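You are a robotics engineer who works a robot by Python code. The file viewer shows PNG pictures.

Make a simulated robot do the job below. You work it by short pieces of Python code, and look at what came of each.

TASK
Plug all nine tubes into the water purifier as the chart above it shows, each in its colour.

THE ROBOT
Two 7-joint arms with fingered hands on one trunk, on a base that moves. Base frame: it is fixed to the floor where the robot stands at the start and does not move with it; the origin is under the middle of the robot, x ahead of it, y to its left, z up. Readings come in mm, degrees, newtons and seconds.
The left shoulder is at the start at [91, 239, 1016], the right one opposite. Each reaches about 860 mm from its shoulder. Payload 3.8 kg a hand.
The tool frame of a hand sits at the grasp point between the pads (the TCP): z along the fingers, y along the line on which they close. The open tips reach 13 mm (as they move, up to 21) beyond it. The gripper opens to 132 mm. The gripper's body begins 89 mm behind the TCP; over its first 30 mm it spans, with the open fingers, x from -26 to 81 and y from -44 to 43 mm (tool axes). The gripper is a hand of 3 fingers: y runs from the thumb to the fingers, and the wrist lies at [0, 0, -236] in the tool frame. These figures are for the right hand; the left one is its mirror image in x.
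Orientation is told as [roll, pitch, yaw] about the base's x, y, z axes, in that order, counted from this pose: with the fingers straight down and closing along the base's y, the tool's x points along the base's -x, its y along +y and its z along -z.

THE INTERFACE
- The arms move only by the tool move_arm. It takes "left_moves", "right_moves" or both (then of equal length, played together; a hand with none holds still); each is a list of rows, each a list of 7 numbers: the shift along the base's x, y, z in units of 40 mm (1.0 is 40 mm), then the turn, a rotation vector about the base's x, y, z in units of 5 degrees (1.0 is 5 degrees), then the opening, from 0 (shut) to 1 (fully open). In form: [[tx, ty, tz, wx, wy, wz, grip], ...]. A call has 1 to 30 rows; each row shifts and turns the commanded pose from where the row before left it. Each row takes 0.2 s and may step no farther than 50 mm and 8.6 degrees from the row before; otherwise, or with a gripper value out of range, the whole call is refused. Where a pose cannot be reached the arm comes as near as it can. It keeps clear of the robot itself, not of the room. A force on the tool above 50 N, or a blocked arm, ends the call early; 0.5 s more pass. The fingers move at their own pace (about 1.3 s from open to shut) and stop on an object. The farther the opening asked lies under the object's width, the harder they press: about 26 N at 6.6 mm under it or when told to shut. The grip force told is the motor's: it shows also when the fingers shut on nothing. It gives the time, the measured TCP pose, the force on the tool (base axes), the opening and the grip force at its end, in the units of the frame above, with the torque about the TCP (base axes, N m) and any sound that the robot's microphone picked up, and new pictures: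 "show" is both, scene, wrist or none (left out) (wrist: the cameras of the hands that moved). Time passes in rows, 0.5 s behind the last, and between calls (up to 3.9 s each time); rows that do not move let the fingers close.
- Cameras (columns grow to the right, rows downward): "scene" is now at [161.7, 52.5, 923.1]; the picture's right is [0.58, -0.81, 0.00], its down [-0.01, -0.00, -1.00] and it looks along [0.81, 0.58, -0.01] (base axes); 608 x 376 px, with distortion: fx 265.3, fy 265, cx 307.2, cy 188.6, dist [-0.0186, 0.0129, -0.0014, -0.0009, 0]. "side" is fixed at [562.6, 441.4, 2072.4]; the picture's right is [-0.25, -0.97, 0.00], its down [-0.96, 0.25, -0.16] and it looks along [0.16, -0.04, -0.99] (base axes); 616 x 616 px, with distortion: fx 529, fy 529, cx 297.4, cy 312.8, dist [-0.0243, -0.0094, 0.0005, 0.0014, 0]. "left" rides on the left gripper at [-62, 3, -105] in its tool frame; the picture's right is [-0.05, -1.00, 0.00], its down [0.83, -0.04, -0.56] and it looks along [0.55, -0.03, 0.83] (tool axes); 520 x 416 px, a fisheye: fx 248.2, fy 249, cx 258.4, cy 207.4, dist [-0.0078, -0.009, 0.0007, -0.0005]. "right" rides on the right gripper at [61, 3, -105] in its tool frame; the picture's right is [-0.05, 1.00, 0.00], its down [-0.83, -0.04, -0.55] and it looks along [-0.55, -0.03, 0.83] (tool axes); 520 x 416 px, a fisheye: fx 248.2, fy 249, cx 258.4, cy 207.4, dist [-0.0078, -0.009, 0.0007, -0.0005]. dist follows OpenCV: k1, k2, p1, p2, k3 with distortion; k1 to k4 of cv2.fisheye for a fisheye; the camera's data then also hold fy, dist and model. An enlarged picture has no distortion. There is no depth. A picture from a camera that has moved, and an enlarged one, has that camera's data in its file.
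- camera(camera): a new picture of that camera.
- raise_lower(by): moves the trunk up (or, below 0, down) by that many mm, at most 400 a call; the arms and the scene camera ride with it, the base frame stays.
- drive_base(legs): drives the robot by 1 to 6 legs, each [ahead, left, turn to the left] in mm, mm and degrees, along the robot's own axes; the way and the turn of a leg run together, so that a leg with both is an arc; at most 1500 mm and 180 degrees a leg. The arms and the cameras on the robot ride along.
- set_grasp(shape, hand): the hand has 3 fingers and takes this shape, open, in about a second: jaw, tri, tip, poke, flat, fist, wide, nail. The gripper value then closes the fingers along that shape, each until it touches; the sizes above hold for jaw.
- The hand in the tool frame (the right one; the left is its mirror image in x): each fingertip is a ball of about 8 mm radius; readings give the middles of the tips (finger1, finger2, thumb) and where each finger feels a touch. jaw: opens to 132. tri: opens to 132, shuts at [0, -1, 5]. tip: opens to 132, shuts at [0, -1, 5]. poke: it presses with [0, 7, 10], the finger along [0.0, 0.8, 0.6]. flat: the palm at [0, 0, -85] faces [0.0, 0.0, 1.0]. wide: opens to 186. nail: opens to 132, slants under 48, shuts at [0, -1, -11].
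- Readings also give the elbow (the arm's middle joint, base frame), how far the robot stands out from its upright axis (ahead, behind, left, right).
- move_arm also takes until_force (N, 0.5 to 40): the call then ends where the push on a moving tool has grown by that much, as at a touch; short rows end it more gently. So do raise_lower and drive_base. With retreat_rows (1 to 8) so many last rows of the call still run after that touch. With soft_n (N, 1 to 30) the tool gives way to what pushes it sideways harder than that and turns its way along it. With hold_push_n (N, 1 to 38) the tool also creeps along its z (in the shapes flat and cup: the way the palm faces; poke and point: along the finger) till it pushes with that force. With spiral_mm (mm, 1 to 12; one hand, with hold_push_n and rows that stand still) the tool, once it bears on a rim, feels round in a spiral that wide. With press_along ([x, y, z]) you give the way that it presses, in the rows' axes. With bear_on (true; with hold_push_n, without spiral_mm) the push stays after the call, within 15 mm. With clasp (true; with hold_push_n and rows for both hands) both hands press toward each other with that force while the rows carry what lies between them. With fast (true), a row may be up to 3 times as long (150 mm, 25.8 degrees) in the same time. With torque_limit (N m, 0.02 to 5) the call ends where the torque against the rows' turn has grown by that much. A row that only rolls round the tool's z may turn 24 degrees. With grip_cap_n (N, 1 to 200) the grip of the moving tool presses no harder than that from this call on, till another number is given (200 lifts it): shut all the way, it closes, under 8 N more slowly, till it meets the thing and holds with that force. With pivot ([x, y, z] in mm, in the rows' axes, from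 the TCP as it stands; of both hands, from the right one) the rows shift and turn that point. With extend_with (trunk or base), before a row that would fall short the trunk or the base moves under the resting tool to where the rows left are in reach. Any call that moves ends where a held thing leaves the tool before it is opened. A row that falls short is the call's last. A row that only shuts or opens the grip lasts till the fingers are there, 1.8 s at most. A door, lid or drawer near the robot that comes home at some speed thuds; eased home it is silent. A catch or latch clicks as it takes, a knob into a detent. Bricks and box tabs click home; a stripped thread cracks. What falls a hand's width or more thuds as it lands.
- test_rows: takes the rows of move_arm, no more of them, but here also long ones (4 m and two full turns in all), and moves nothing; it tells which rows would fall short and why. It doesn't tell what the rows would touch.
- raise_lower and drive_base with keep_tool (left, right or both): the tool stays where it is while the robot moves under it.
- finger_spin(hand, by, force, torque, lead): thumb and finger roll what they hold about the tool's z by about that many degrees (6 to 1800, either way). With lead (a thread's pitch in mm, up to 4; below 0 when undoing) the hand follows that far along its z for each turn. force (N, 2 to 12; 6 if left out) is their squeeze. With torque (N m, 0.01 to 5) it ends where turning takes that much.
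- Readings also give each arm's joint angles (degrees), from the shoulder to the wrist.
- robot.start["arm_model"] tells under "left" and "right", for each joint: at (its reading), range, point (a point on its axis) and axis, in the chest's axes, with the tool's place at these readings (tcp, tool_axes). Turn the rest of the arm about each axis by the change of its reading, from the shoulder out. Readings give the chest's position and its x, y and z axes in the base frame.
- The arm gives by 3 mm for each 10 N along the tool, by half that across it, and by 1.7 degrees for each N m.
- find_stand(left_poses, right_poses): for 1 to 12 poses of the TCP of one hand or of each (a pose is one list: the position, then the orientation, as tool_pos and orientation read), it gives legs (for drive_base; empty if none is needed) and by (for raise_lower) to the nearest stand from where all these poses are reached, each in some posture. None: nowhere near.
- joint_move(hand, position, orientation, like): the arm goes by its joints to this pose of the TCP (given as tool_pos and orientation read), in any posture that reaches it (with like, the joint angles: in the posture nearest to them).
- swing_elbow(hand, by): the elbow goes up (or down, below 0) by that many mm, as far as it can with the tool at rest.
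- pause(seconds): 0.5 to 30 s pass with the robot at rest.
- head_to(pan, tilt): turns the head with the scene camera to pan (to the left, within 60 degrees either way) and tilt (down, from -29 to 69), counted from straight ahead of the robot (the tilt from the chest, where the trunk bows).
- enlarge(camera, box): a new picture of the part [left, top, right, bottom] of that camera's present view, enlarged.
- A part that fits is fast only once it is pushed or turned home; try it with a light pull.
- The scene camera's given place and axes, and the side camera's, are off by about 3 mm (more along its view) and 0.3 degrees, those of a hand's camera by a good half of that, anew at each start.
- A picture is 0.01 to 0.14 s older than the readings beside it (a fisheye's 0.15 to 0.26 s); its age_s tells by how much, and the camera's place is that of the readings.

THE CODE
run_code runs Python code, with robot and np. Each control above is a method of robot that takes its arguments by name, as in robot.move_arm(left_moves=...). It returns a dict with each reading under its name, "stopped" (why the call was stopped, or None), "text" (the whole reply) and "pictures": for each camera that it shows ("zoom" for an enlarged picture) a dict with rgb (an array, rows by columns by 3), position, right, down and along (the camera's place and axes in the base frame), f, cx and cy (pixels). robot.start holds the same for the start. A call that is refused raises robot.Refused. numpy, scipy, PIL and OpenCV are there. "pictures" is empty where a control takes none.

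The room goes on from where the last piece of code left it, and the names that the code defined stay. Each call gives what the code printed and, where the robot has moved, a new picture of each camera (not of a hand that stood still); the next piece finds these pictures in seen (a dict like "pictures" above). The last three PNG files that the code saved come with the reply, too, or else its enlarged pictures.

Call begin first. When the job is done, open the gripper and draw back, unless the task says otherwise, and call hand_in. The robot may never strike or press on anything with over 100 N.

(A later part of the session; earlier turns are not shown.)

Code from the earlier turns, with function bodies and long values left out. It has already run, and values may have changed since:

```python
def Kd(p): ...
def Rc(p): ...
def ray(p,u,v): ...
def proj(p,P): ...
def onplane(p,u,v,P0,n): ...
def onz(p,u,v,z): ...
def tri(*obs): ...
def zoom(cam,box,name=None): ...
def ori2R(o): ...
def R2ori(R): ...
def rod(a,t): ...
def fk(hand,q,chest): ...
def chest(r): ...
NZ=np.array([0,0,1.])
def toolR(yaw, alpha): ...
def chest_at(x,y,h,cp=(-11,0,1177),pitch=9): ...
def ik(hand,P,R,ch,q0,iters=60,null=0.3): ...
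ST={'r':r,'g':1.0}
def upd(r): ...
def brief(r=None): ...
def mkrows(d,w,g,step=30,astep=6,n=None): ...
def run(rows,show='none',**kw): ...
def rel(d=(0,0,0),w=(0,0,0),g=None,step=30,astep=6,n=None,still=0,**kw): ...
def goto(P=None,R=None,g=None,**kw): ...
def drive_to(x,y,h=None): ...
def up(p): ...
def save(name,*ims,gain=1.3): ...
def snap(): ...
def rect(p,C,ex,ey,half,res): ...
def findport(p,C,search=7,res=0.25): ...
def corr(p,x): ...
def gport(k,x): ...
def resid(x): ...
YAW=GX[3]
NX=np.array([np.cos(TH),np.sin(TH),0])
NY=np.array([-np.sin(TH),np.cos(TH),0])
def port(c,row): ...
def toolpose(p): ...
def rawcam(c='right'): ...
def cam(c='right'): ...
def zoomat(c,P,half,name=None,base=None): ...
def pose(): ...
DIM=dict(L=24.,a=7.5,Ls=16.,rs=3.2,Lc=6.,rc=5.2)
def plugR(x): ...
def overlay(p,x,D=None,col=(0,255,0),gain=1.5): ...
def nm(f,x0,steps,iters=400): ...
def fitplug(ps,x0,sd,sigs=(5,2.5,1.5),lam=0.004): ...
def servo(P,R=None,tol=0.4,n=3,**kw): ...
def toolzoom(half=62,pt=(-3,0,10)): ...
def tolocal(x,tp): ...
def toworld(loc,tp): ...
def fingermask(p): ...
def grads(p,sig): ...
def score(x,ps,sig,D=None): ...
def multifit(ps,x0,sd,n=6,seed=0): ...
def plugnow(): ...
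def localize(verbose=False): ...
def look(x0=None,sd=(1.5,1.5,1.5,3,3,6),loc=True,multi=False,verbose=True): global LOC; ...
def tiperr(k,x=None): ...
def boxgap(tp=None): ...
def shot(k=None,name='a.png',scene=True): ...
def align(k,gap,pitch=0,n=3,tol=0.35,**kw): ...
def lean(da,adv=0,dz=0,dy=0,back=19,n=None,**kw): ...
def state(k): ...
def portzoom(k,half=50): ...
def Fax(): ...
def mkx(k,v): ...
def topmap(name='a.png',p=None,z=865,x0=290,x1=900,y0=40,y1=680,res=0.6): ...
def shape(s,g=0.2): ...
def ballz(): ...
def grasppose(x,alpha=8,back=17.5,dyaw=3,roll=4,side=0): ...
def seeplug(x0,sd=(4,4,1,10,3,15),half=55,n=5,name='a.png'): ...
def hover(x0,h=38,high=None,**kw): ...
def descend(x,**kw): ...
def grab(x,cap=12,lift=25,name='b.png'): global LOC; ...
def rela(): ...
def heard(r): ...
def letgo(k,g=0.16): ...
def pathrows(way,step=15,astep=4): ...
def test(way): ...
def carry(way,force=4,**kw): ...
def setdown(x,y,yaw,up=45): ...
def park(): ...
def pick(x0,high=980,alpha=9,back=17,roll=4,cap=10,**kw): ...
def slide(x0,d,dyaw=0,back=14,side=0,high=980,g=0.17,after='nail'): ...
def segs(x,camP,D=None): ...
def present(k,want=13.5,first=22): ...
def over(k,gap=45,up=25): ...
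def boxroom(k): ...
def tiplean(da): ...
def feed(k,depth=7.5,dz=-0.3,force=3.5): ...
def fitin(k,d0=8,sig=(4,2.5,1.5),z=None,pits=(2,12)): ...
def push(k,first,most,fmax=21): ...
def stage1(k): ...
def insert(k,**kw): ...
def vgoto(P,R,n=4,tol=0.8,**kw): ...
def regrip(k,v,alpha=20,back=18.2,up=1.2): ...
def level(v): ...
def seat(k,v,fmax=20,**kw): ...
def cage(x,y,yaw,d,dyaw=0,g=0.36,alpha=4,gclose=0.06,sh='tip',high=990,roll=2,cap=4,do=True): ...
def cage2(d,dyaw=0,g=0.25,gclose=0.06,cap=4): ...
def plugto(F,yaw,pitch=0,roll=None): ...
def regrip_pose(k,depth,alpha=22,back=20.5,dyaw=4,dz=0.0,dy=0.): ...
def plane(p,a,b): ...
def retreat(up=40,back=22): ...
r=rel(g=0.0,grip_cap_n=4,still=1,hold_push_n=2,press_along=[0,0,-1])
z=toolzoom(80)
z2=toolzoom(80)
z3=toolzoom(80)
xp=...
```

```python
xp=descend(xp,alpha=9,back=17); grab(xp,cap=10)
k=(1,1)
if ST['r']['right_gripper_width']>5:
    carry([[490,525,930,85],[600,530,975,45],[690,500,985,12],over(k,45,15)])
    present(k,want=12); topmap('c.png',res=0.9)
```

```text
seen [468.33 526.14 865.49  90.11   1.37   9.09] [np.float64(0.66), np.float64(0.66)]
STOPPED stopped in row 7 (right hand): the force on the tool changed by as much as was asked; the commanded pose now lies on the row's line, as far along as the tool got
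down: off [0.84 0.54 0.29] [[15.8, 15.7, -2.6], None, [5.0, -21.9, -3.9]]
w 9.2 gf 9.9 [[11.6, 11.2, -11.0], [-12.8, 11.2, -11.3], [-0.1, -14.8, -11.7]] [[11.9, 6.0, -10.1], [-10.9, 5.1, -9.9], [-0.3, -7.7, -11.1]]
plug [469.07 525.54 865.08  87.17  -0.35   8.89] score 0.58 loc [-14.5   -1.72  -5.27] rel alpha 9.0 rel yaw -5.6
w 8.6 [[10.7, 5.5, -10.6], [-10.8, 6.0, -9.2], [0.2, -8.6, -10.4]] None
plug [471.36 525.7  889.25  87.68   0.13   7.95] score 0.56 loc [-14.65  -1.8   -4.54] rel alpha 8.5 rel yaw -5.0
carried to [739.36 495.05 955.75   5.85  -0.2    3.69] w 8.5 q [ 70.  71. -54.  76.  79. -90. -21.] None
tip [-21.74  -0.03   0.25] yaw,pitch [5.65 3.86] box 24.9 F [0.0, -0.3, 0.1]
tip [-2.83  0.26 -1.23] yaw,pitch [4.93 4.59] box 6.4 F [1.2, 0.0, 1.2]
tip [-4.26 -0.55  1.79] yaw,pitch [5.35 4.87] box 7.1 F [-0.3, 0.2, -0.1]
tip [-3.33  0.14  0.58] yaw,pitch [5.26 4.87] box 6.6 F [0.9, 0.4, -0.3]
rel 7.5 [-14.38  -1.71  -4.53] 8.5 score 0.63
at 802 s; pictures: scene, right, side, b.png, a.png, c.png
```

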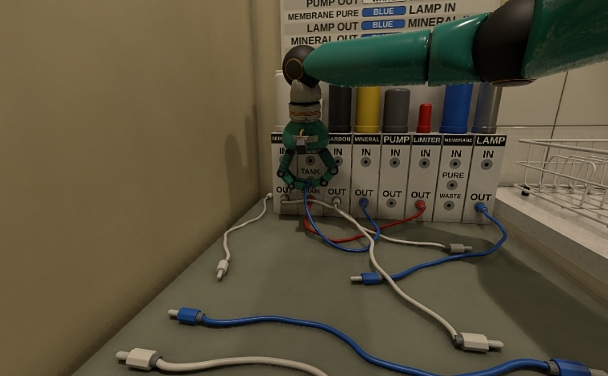

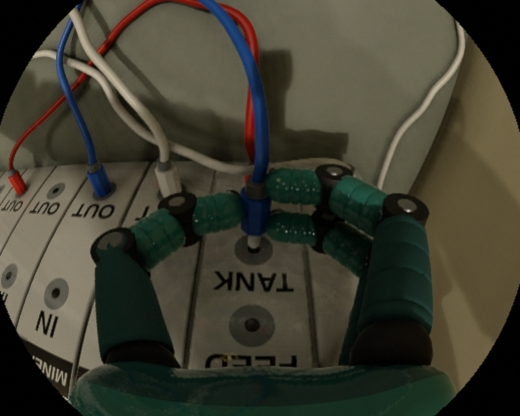

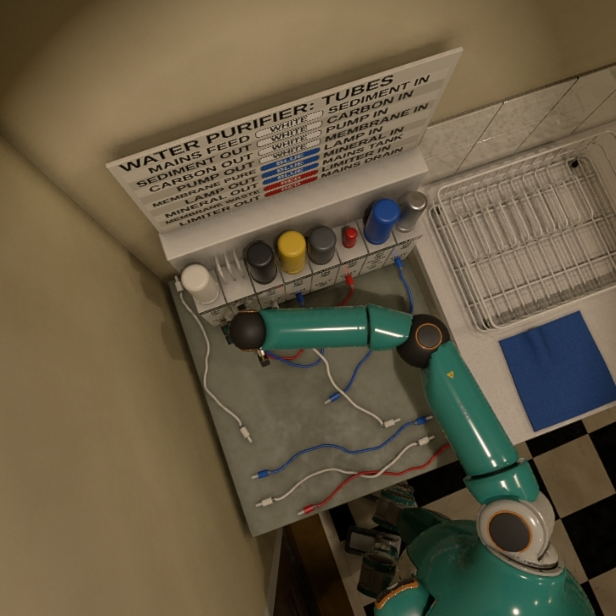

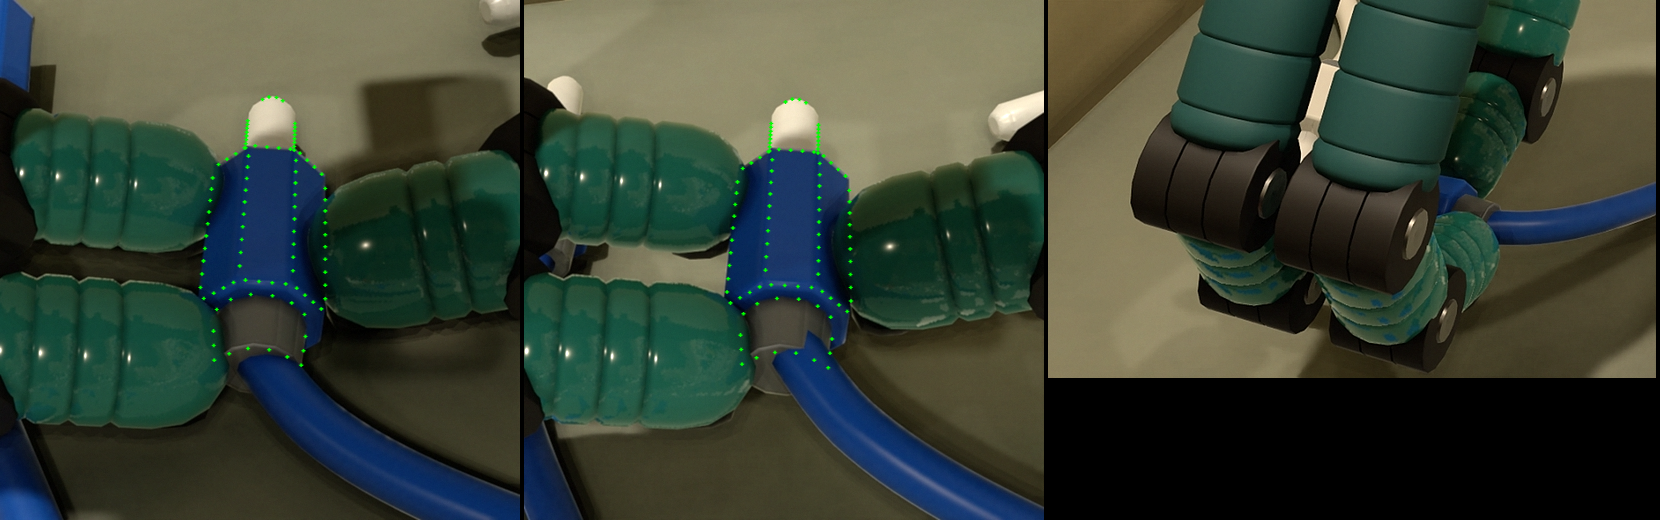

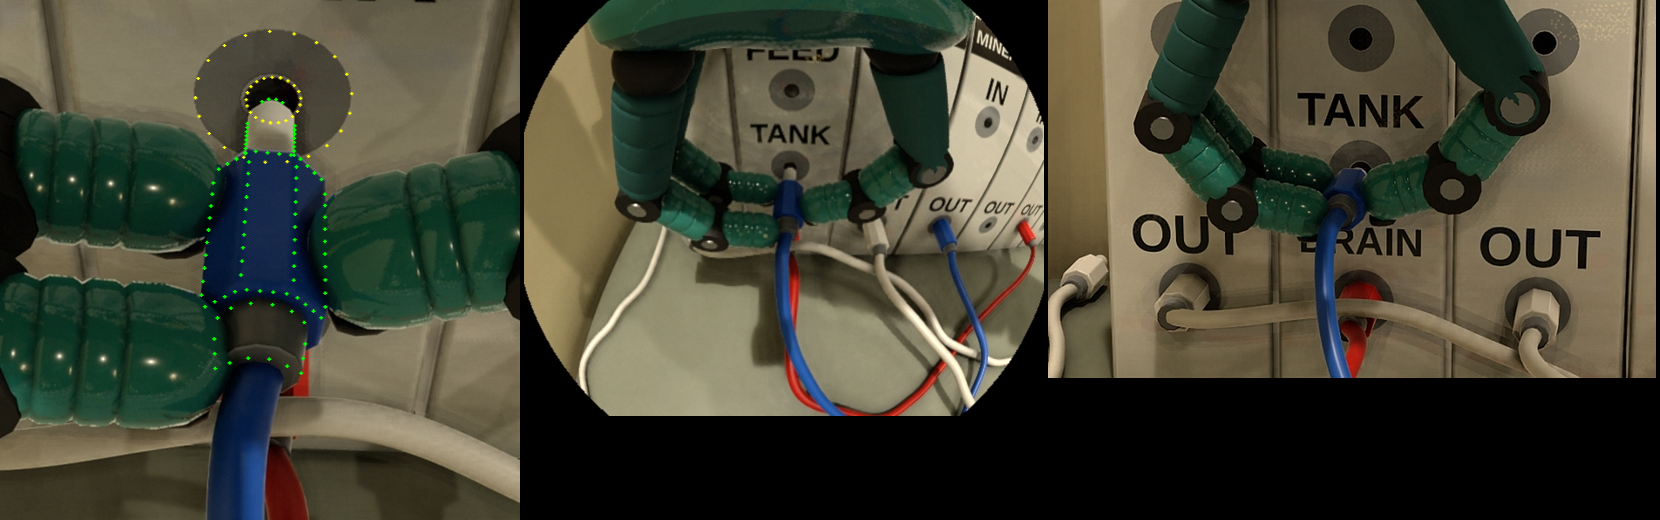

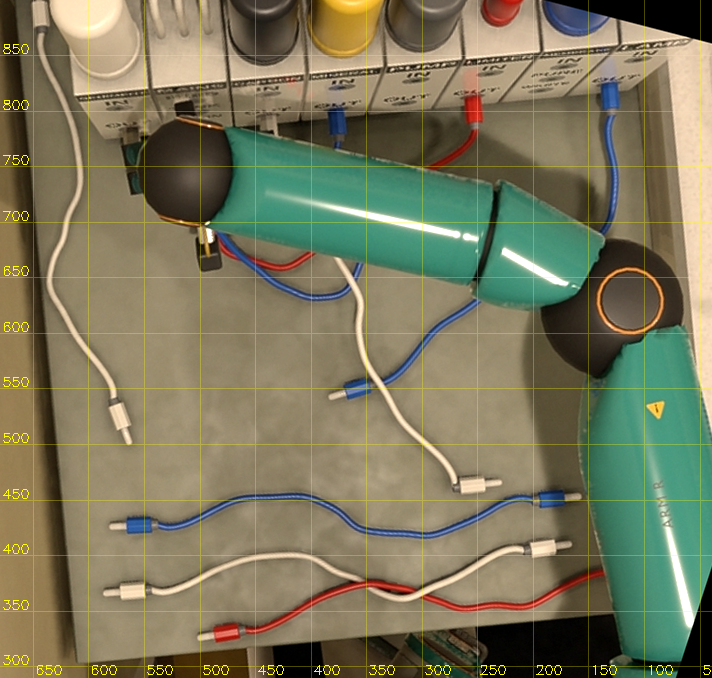

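```python
ok=insert(k); print(ok)
```

```text
tip [6.77 0.23 0.01] yaw,pitch [5.83 6.67] box -3.4 rel a 5.6 loc [-14.69  -1.71  -4.71] F [-3.2  -0.08 -0.39] w 8.5 gf 9.9 []
free in port: depth,yaw,pitch,roll,dy,dz [ 5.68  3.91  6.64 -0.11  0.33 -0.12] 0.67
regrip err [ 0.64  0.88 -0.17]
w 8.0 [[8.9, 2.4, -13.4], [-11.3, 5.9, -11.1], [0.3, -9.0, -13.4]]
gripped [ 7.08  4.34 -1.79  5.81 -0.    0.22] 0.55
level [ 0.05 -0.51 -1.18] [-0.72  1.21  0.68]
STOPPED stopped in row 7 (right hand): the force on the tool changed by as much as was asked; the commanded pose now lies on the row's line, as far along as the tool got
5 [-9.37  1.07  1.98]
halfway [ 8.42 -1.69 -2.56  2.1   0.45  0.14] 0.52
False
at 813 s; pictures: scene, right, side, a.png, b.png
```

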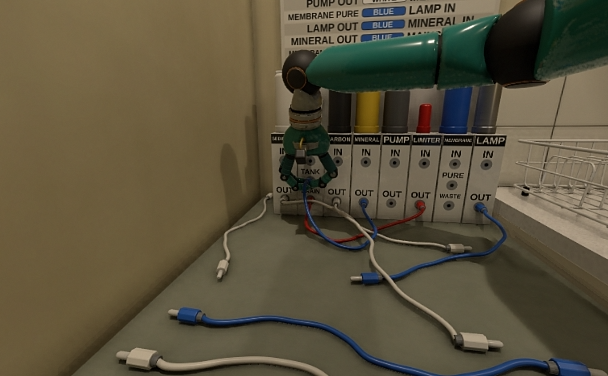

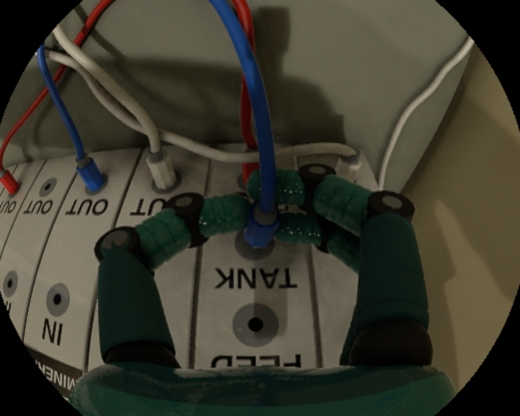

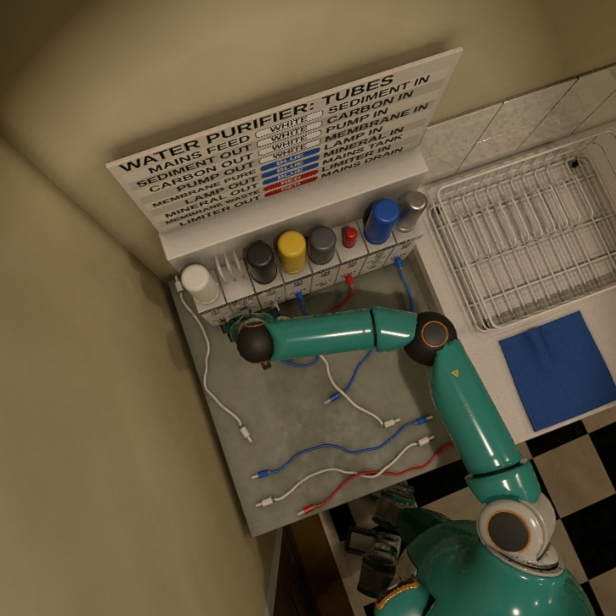

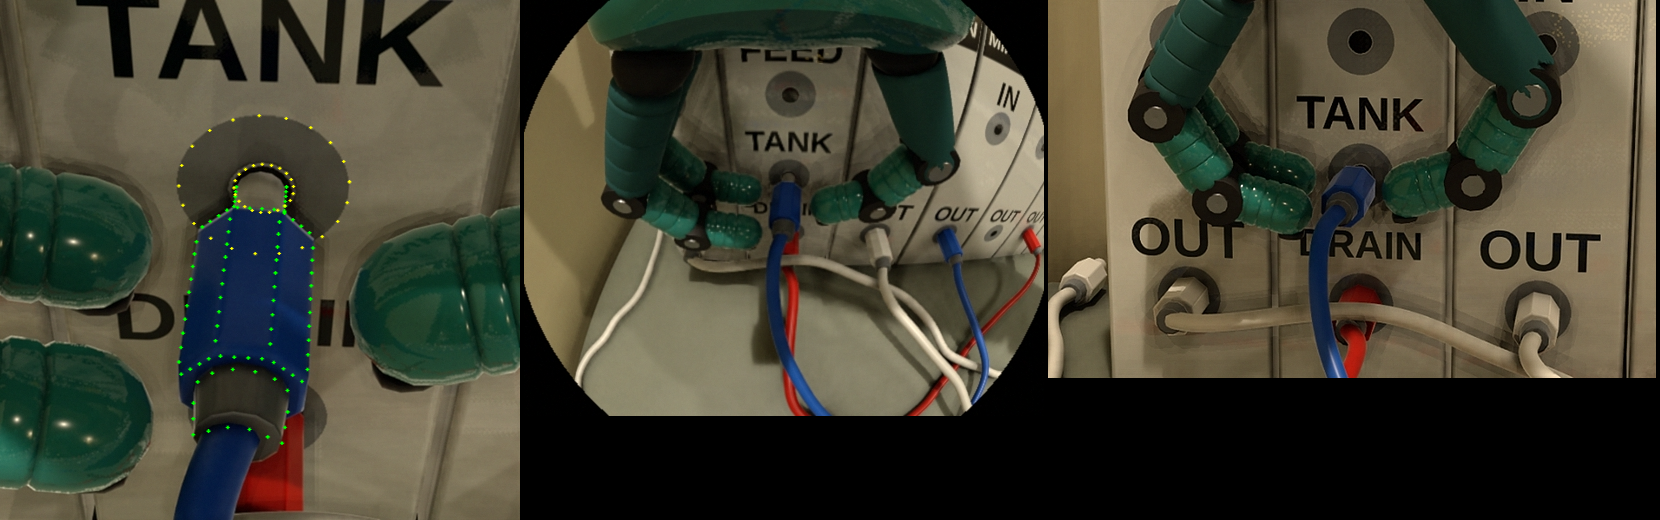

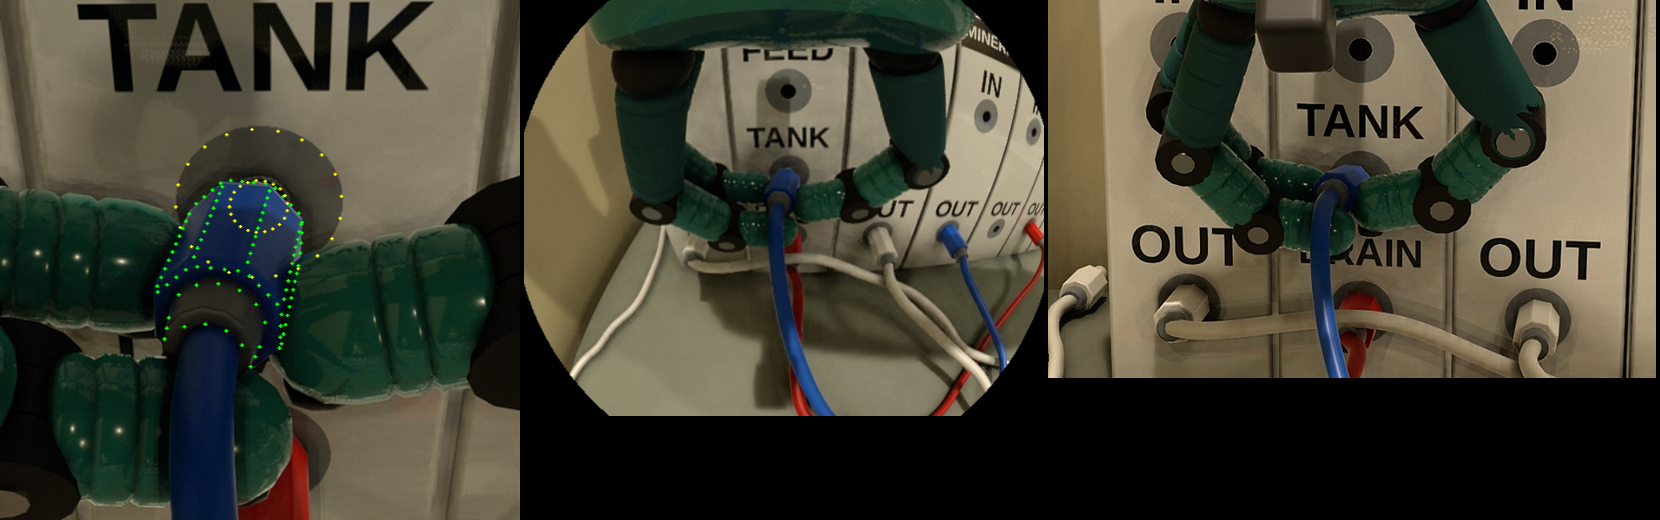

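```python
def unload(to=1.5):
    for i in range(3):
        b=min(5,(-Fax()[0]-to)/2.2)
        if b<0.6: break
        rel(-NX*b,n=3,still=2)
    print('unloaded',Fax())
def regrip(k,v,alpha=20,back=18.0,up=2.4):
    depth=v[0]; arm=DIM['Ls']-depth+back+3
    dz=-0.7*arm*np.sin(np.radians(v[2])); dy=-arm*np.sin(np.radians(v[1]-YAW))
    P,R=regrip_pose(k,depth,alpha=alpha,back=back,dz=dz+up,dy=dy*0.5); e=vgoto(P,R,until_force=4); print('regrip err',e)
    if abs(e[2])>1.3 or np.linalg.norm(e)>2.5: return None
    r=rel(g=0,grip_cap_n=16,still=1); print('w',r['right_gripper_width'],r.get('right_touch'))
    if not 4<r['right_gripper_width']<12: print('odd grip'); return None
    return True
def level(v):
    arm=DIM['Ls']-v[0]+21
    d=NY*np.clip(arm*np.sin(np.radians(v[1]-YAW))*0.8,-2.5,2.5)+NZ*np.clip(arm*np.sin(np.radians(v[2]-0.5))*0.8,-0.5,3.5)
    if np.linalg.norm(d)>0.7: rel(d,n=2,still=2,until_force=6); print('level',d,Fax())
def again(k,d=8):
    unload(); ST['x']=mkx(k,[d,YAW,0,0,0,0]); v,s=letgo(k,g=0.17); shot(k,'a.png')
    if v[0]>2.5 and s>0.42: return seat(k,v)
print(again(k))
```

```text
unloaded [-0.29  1.07  1.04]
free in port: depth,yaw,pitch,roll,dy,dz [3.   1.91 3.57 0.4  0.22 0.2 ] 0.26
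None
at 816 s; pictures: scene, right, side, a.png
```

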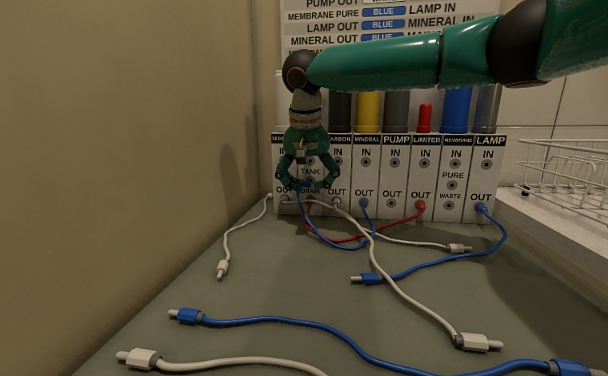

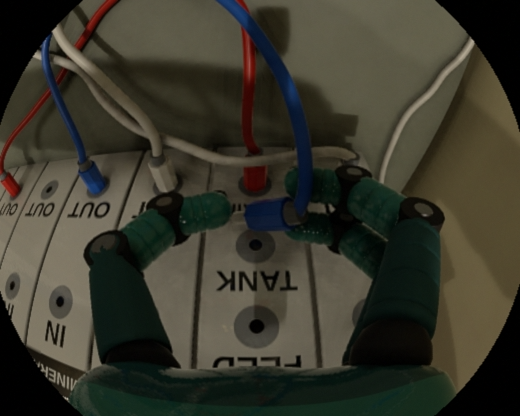

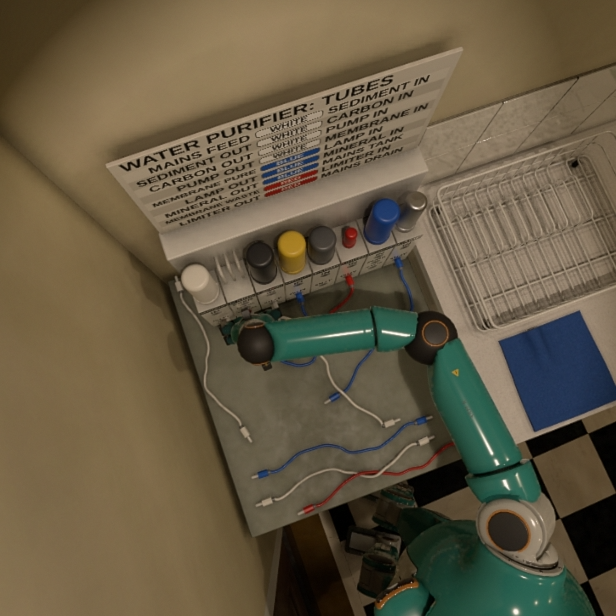

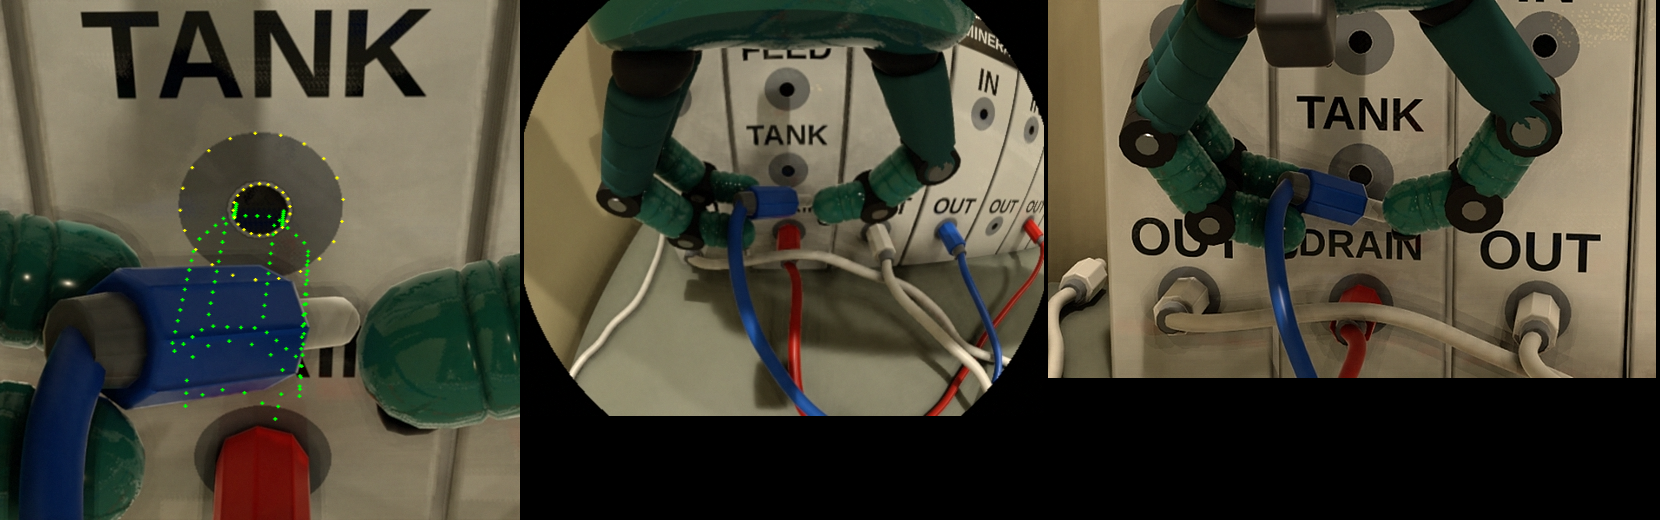

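```python
rel(-NX*70,step=6); a=cam()['rgb']
goto([600,495,915],step=8); b=cam()['rgb']
goto([530,490,890],step=8); c=cam()['rgb']; brief()
save('a.png',a[::-1,::-1],b[::-1,::-1],c[::-1,::-1],gain=1.5)
```

```text
t 824.3 pos [529.3, 491.1, 890.9] ori [-0.1, -20.2, 9.5] F [0.0, 1.1, -1.1] w 23.1 gf 0.0 q [ 64.  63. -59. 117.  60. -98.  26.] elb [ 603.  223. 1121.] stop None
at 824 s; pictures: scene, right, side, a.png
```

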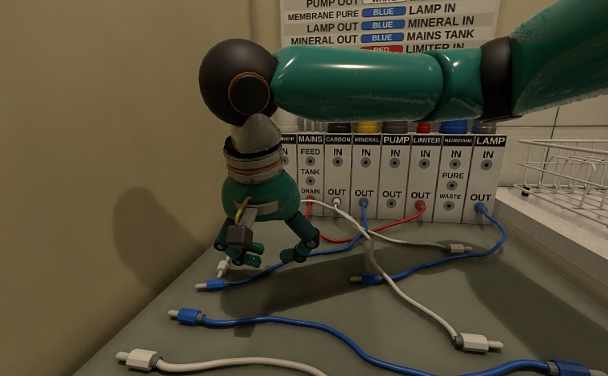

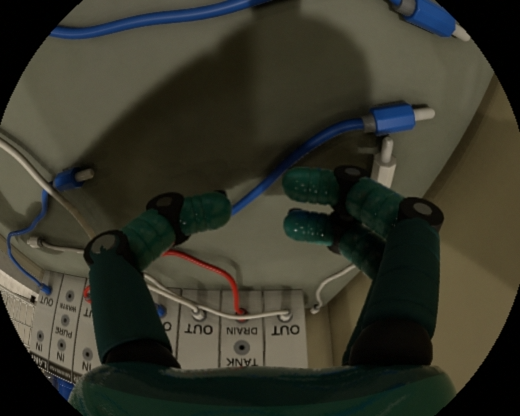

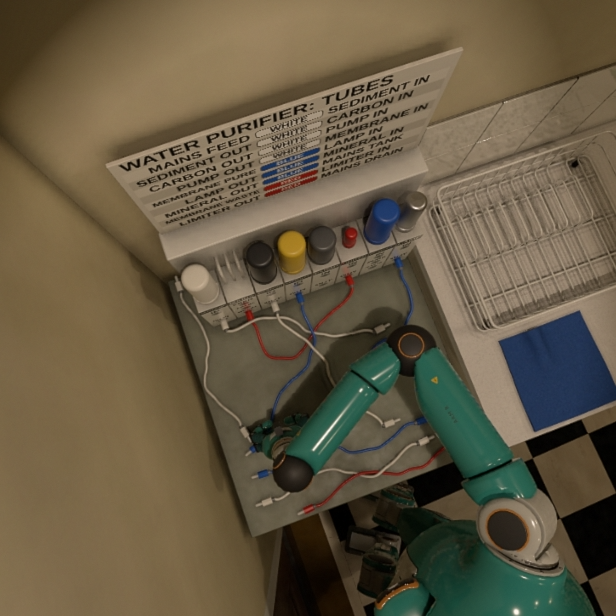

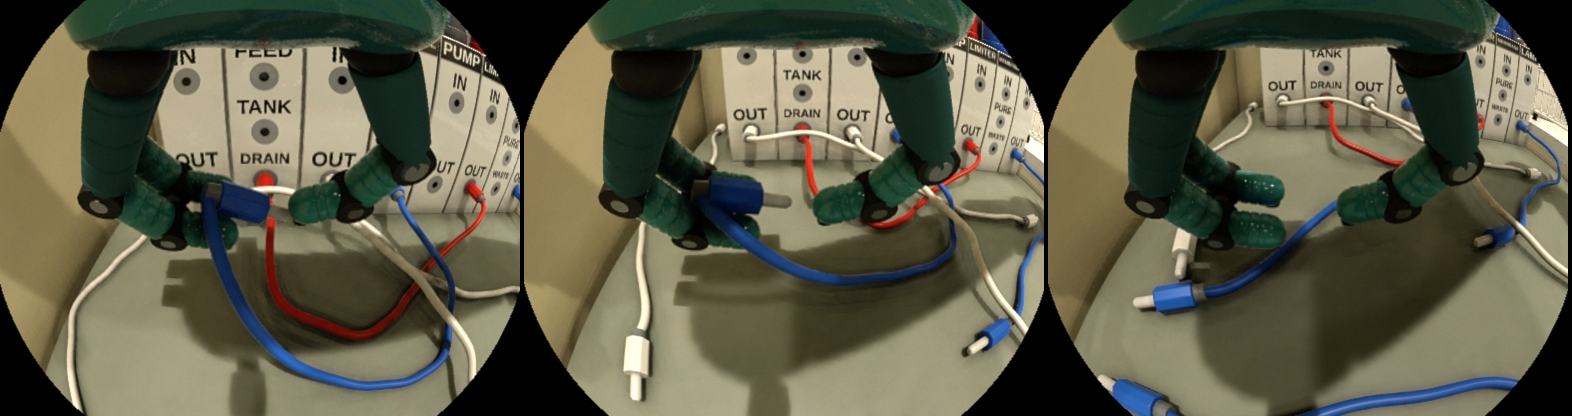

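```python
rel([0,0,60]); park(); topmap('c.png')
```

```text
at 829 s; pictures: scene, right, side, c.png
```

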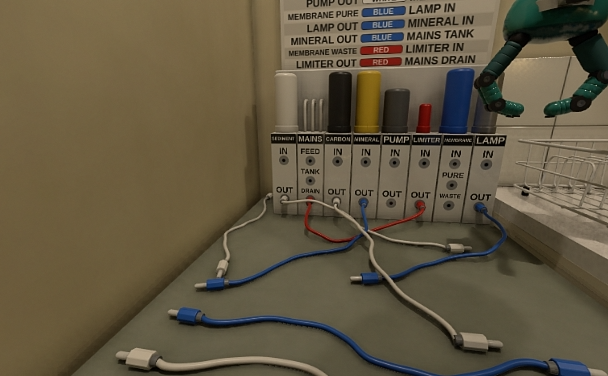

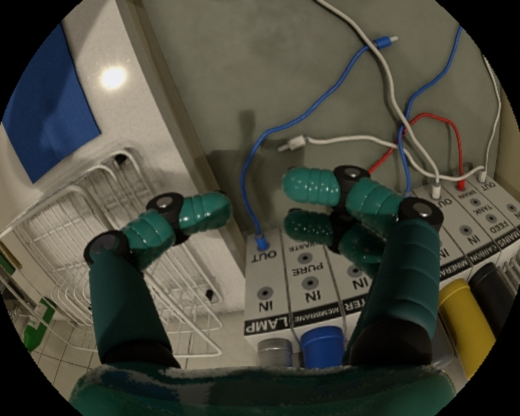

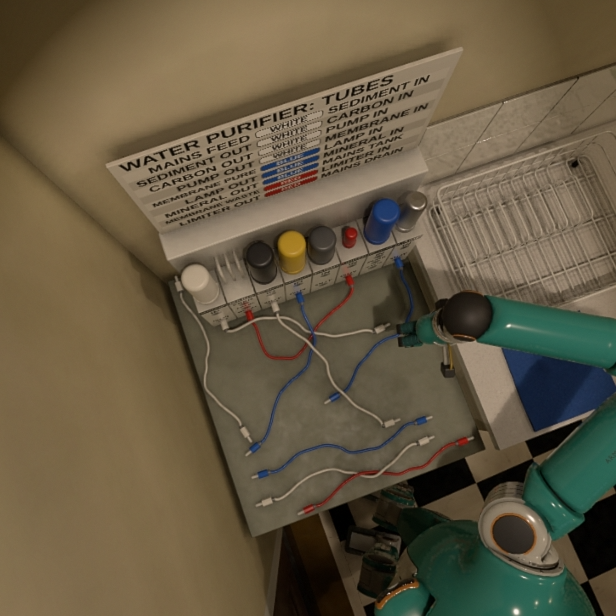

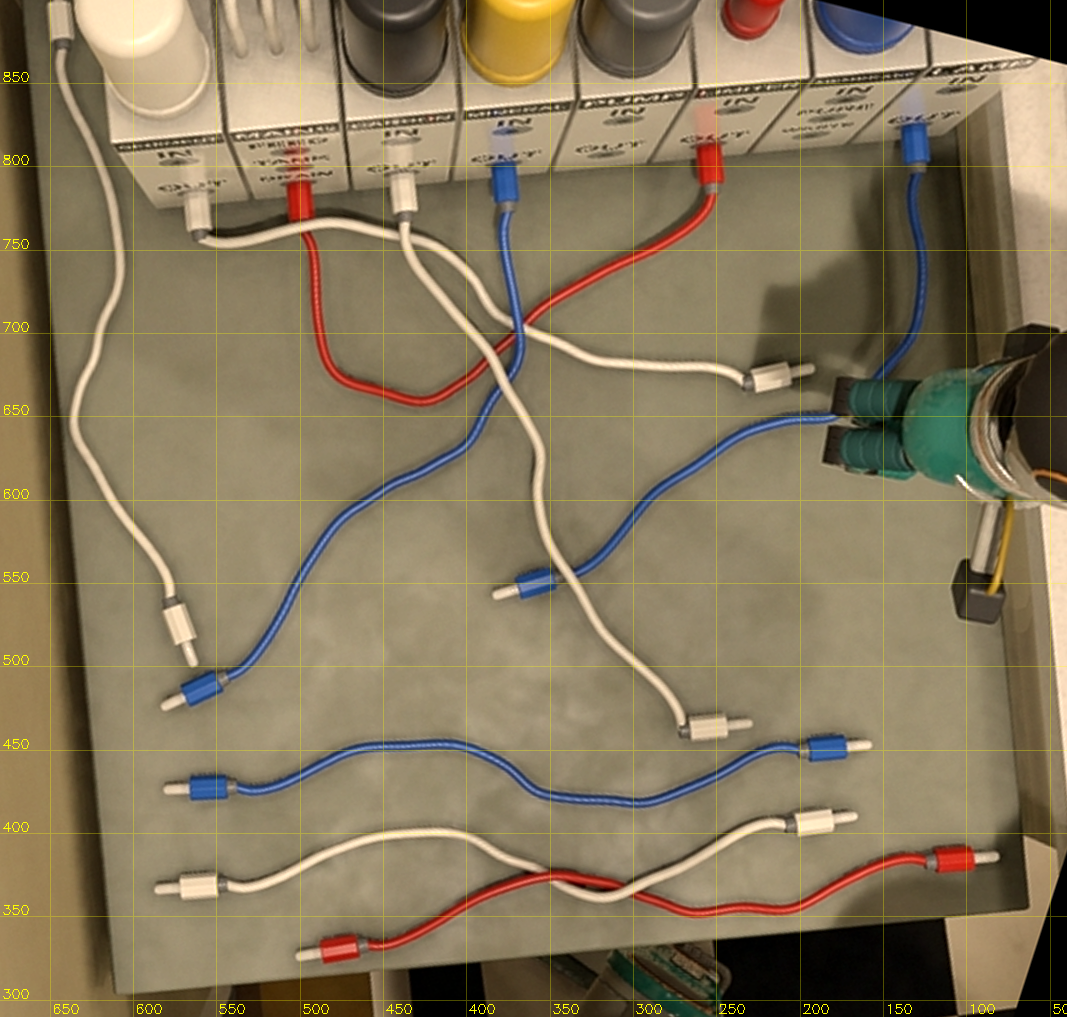

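```python
import inspect
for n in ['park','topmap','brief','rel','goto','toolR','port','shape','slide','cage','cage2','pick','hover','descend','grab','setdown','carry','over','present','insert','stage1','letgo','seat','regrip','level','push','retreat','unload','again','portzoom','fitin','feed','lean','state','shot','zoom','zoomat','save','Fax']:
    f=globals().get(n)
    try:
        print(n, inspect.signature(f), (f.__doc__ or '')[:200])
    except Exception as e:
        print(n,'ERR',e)
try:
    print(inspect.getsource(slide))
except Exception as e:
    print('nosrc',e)
topmap('c.png')
```

```text
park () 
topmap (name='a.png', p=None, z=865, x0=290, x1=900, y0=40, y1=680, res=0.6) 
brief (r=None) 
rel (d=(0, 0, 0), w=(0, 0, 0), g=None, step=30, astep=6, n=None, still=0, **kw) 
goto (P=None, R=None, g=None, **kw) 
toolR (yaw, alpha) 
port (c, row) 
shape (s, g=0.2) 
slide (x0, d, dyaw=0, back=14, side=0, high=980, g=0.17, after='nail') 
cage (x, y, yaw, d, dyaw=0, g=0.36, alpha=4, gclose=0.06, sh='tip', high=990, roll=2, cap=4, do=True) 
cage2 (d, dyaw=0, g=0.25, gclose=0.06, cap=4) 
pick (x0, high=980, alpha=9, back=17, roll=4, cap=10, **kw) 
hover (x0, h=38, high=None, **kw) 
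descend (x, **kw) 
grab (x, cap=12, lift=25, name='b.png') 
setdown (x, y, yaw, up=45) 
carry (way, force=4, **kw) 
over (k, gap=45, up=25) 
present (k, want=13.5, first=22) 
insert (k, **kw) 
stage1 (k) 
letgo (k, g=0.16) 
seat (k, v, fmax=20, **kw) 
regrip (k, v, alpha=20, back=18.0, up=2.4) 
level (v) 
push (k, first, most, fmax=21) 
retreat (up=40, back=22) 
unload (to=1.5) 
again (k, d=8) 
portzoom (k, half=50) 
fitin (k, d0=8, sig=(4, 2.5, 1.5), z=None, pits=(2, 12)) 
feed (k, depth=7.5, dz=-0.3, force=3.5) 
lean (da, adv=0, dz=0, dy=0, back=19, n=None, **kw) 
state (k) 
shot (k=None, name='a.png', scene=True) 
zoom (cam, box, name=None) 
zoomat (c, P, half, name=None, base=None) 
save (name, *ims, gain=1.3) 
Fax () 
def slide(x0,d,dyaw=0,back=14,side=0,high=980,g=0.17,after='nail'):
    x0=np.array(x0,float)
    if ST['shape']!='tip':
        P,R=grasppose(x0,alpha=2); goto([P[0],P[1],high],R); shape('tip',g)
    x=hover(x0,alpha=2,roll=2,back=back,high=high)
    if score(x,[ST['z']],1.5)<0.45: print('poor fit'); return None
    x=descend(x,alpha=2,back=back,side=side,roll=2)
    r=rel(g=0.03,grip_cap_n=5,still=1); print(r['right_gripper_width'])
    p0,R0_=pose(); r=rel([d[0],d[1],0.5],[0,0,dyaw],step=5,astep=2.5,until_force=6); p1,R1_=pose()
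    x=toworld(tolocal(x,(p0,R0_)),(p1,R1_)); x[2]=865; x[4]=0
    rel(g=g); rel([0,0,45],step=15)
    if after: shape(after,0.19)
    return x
at 829 s; pictures: c.png
```

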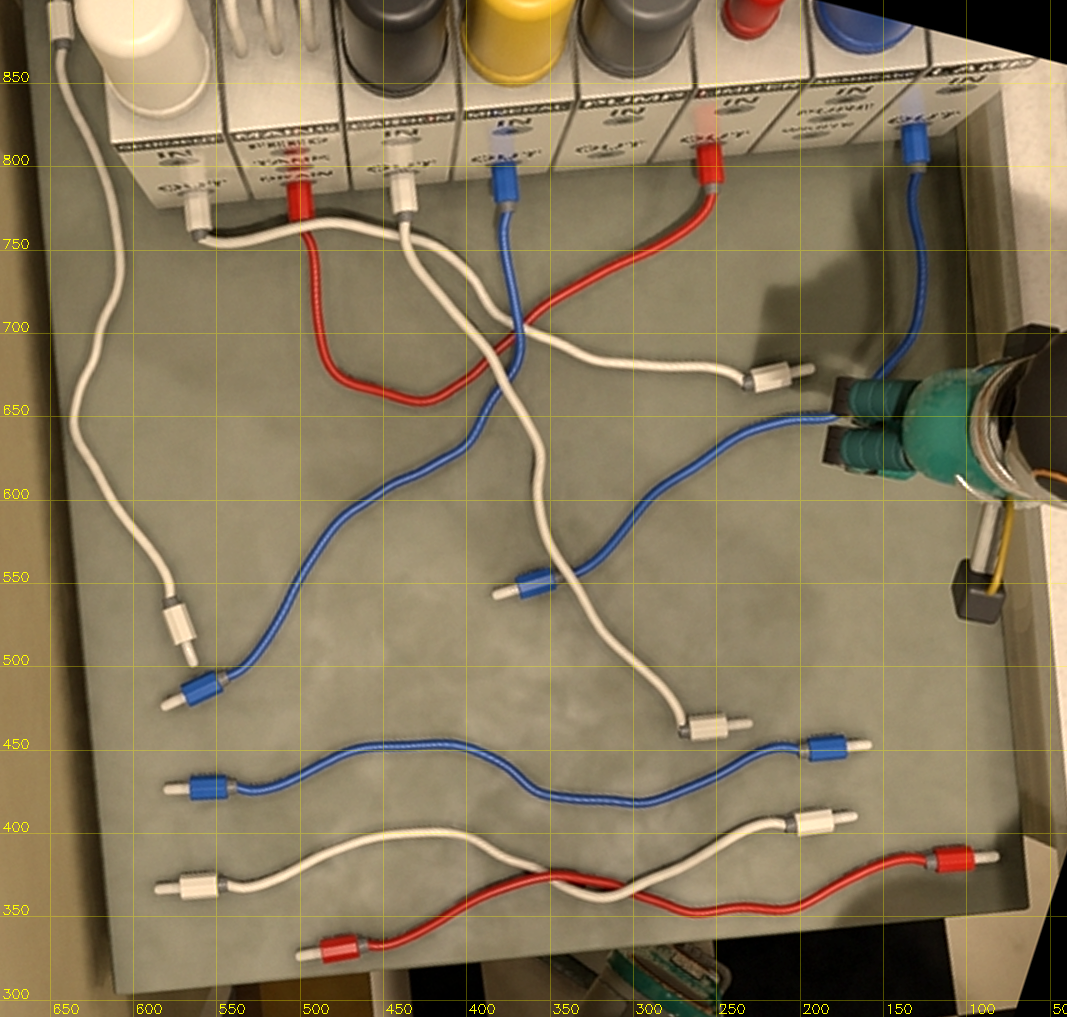

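```python
x=slide([484,568,865,115,0,0],[18,-58],dyaw=-10,back=30)
print(x); brief()
park(); topmap('c.png')
```

```text
seen [484.2  566.02 864.98 115.86   0.03 -18.31] [np.float64(0.67), np.float64(0.67), np.float64(0.67), np.float64(0.6), np.float64(0.6)]
seen [484.58 563.89 864.5  115.96  -0.4  -20.55] [np.float64(0.67), np.float64(0.67)]
STOPPED stopped in row 4 (right hand): the force on the tool changed by as much as was asked; the commanded pose now lies on the row's line, as far along as the tool got
down: off [ 2.31 -1.42  1.85] [None, None, [5.0, -22.5, 15.0]]
5.8
STOPPED stopped in row 6 (right hand): the held thing left the tool; the commanded pose is now the measured one
[493.17 545.84 865.   112.39   0.   -20.68]
t 852.0 pos [505.2, 517.3, 920.3] ori [1.9, -2.1, 115.6] F [0.02, 0.05, 0.06] w 25.8 gf 0.2 q [ 76.  67. -66. 104.  90. -84. -93.] elb [ 607.  231. 1181.] stop None
at 858 s; pictures: scene, right, side, a.png, c.png
```

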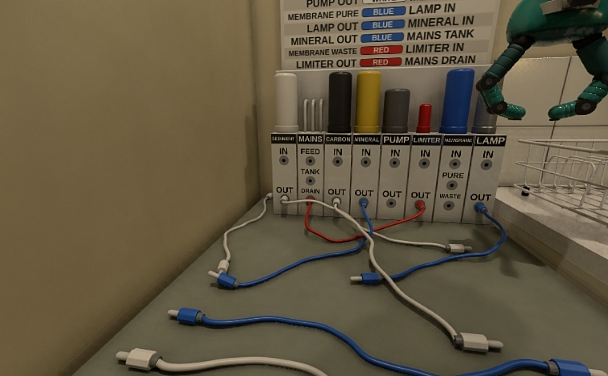

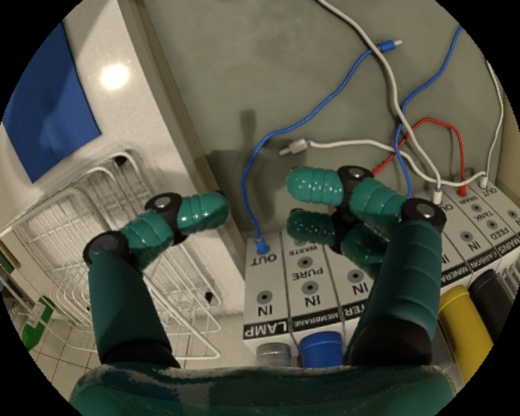

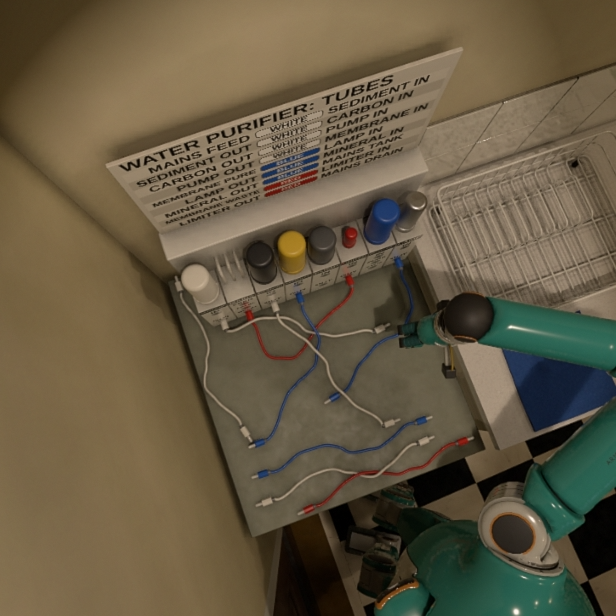

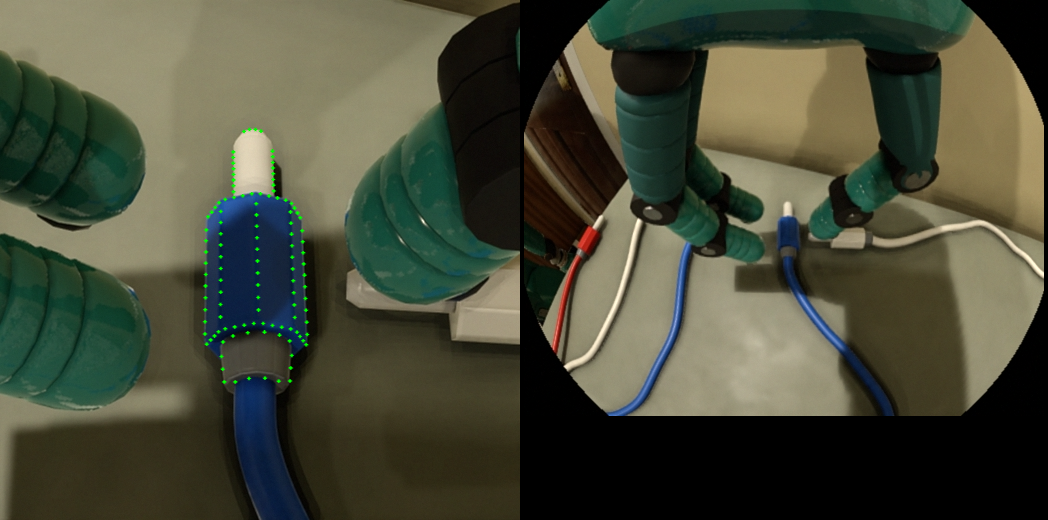

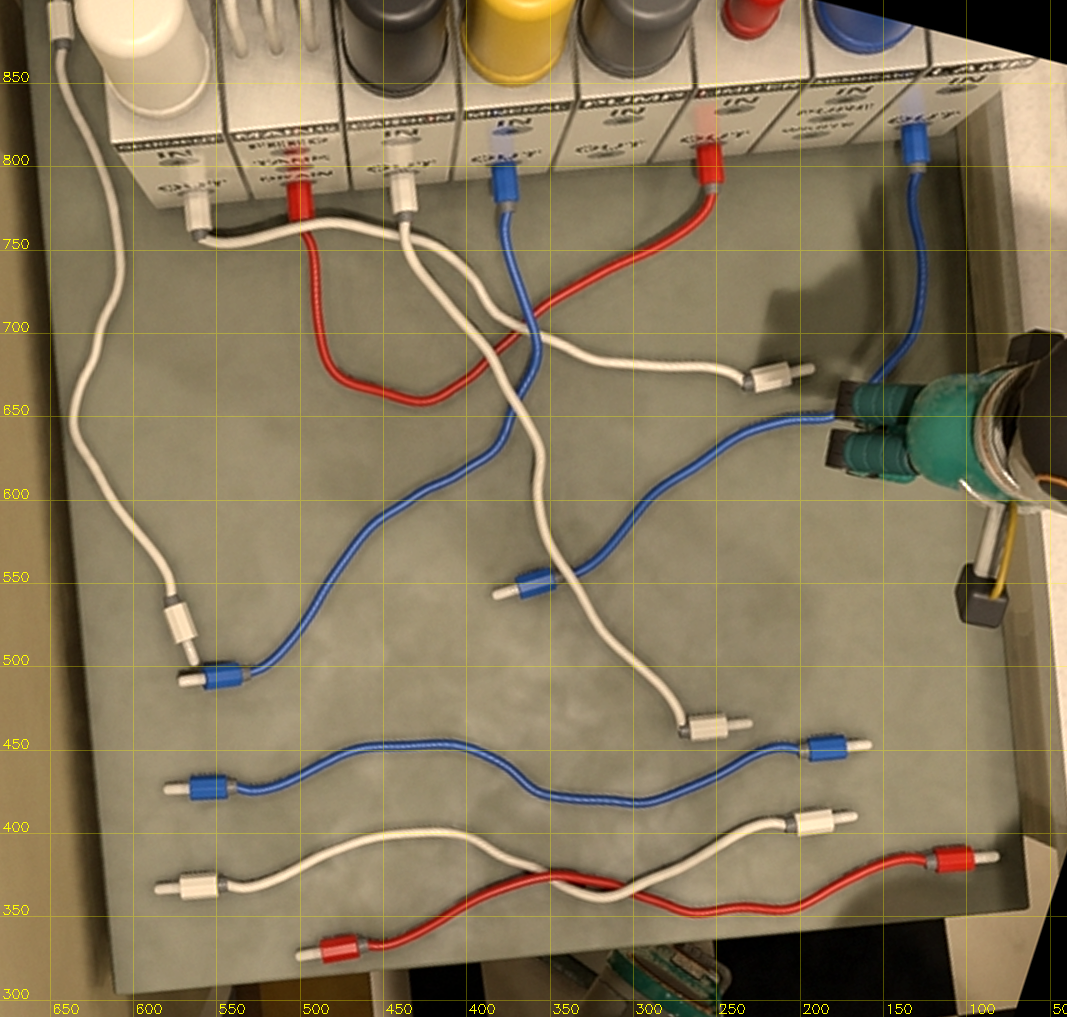

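```python
xp=pick([495,557,865,98,0,0],high=980,alpha=11,back=18); brief()
```

```text
seen [493.46 558.8  865.65  98.39  -2.41  -1.29] [np.float64(0.42), np.float64(0.41), np.float64(0.41), np.float64(0.4), np.float64(0.4)]
poor fit
t 864.2 pos [495.1, 541.0, 898.1] ori [4.3, -11.3, 100.1] F [-1.2, 0.1, 0.1] w 25.8 gf 0.0 q [ 73.  69. -68. 106.  88. -70. -78.] elb [ 609.  219. 1172.] stop None
at 864 s; pictures: scene, right, side, a.png
```

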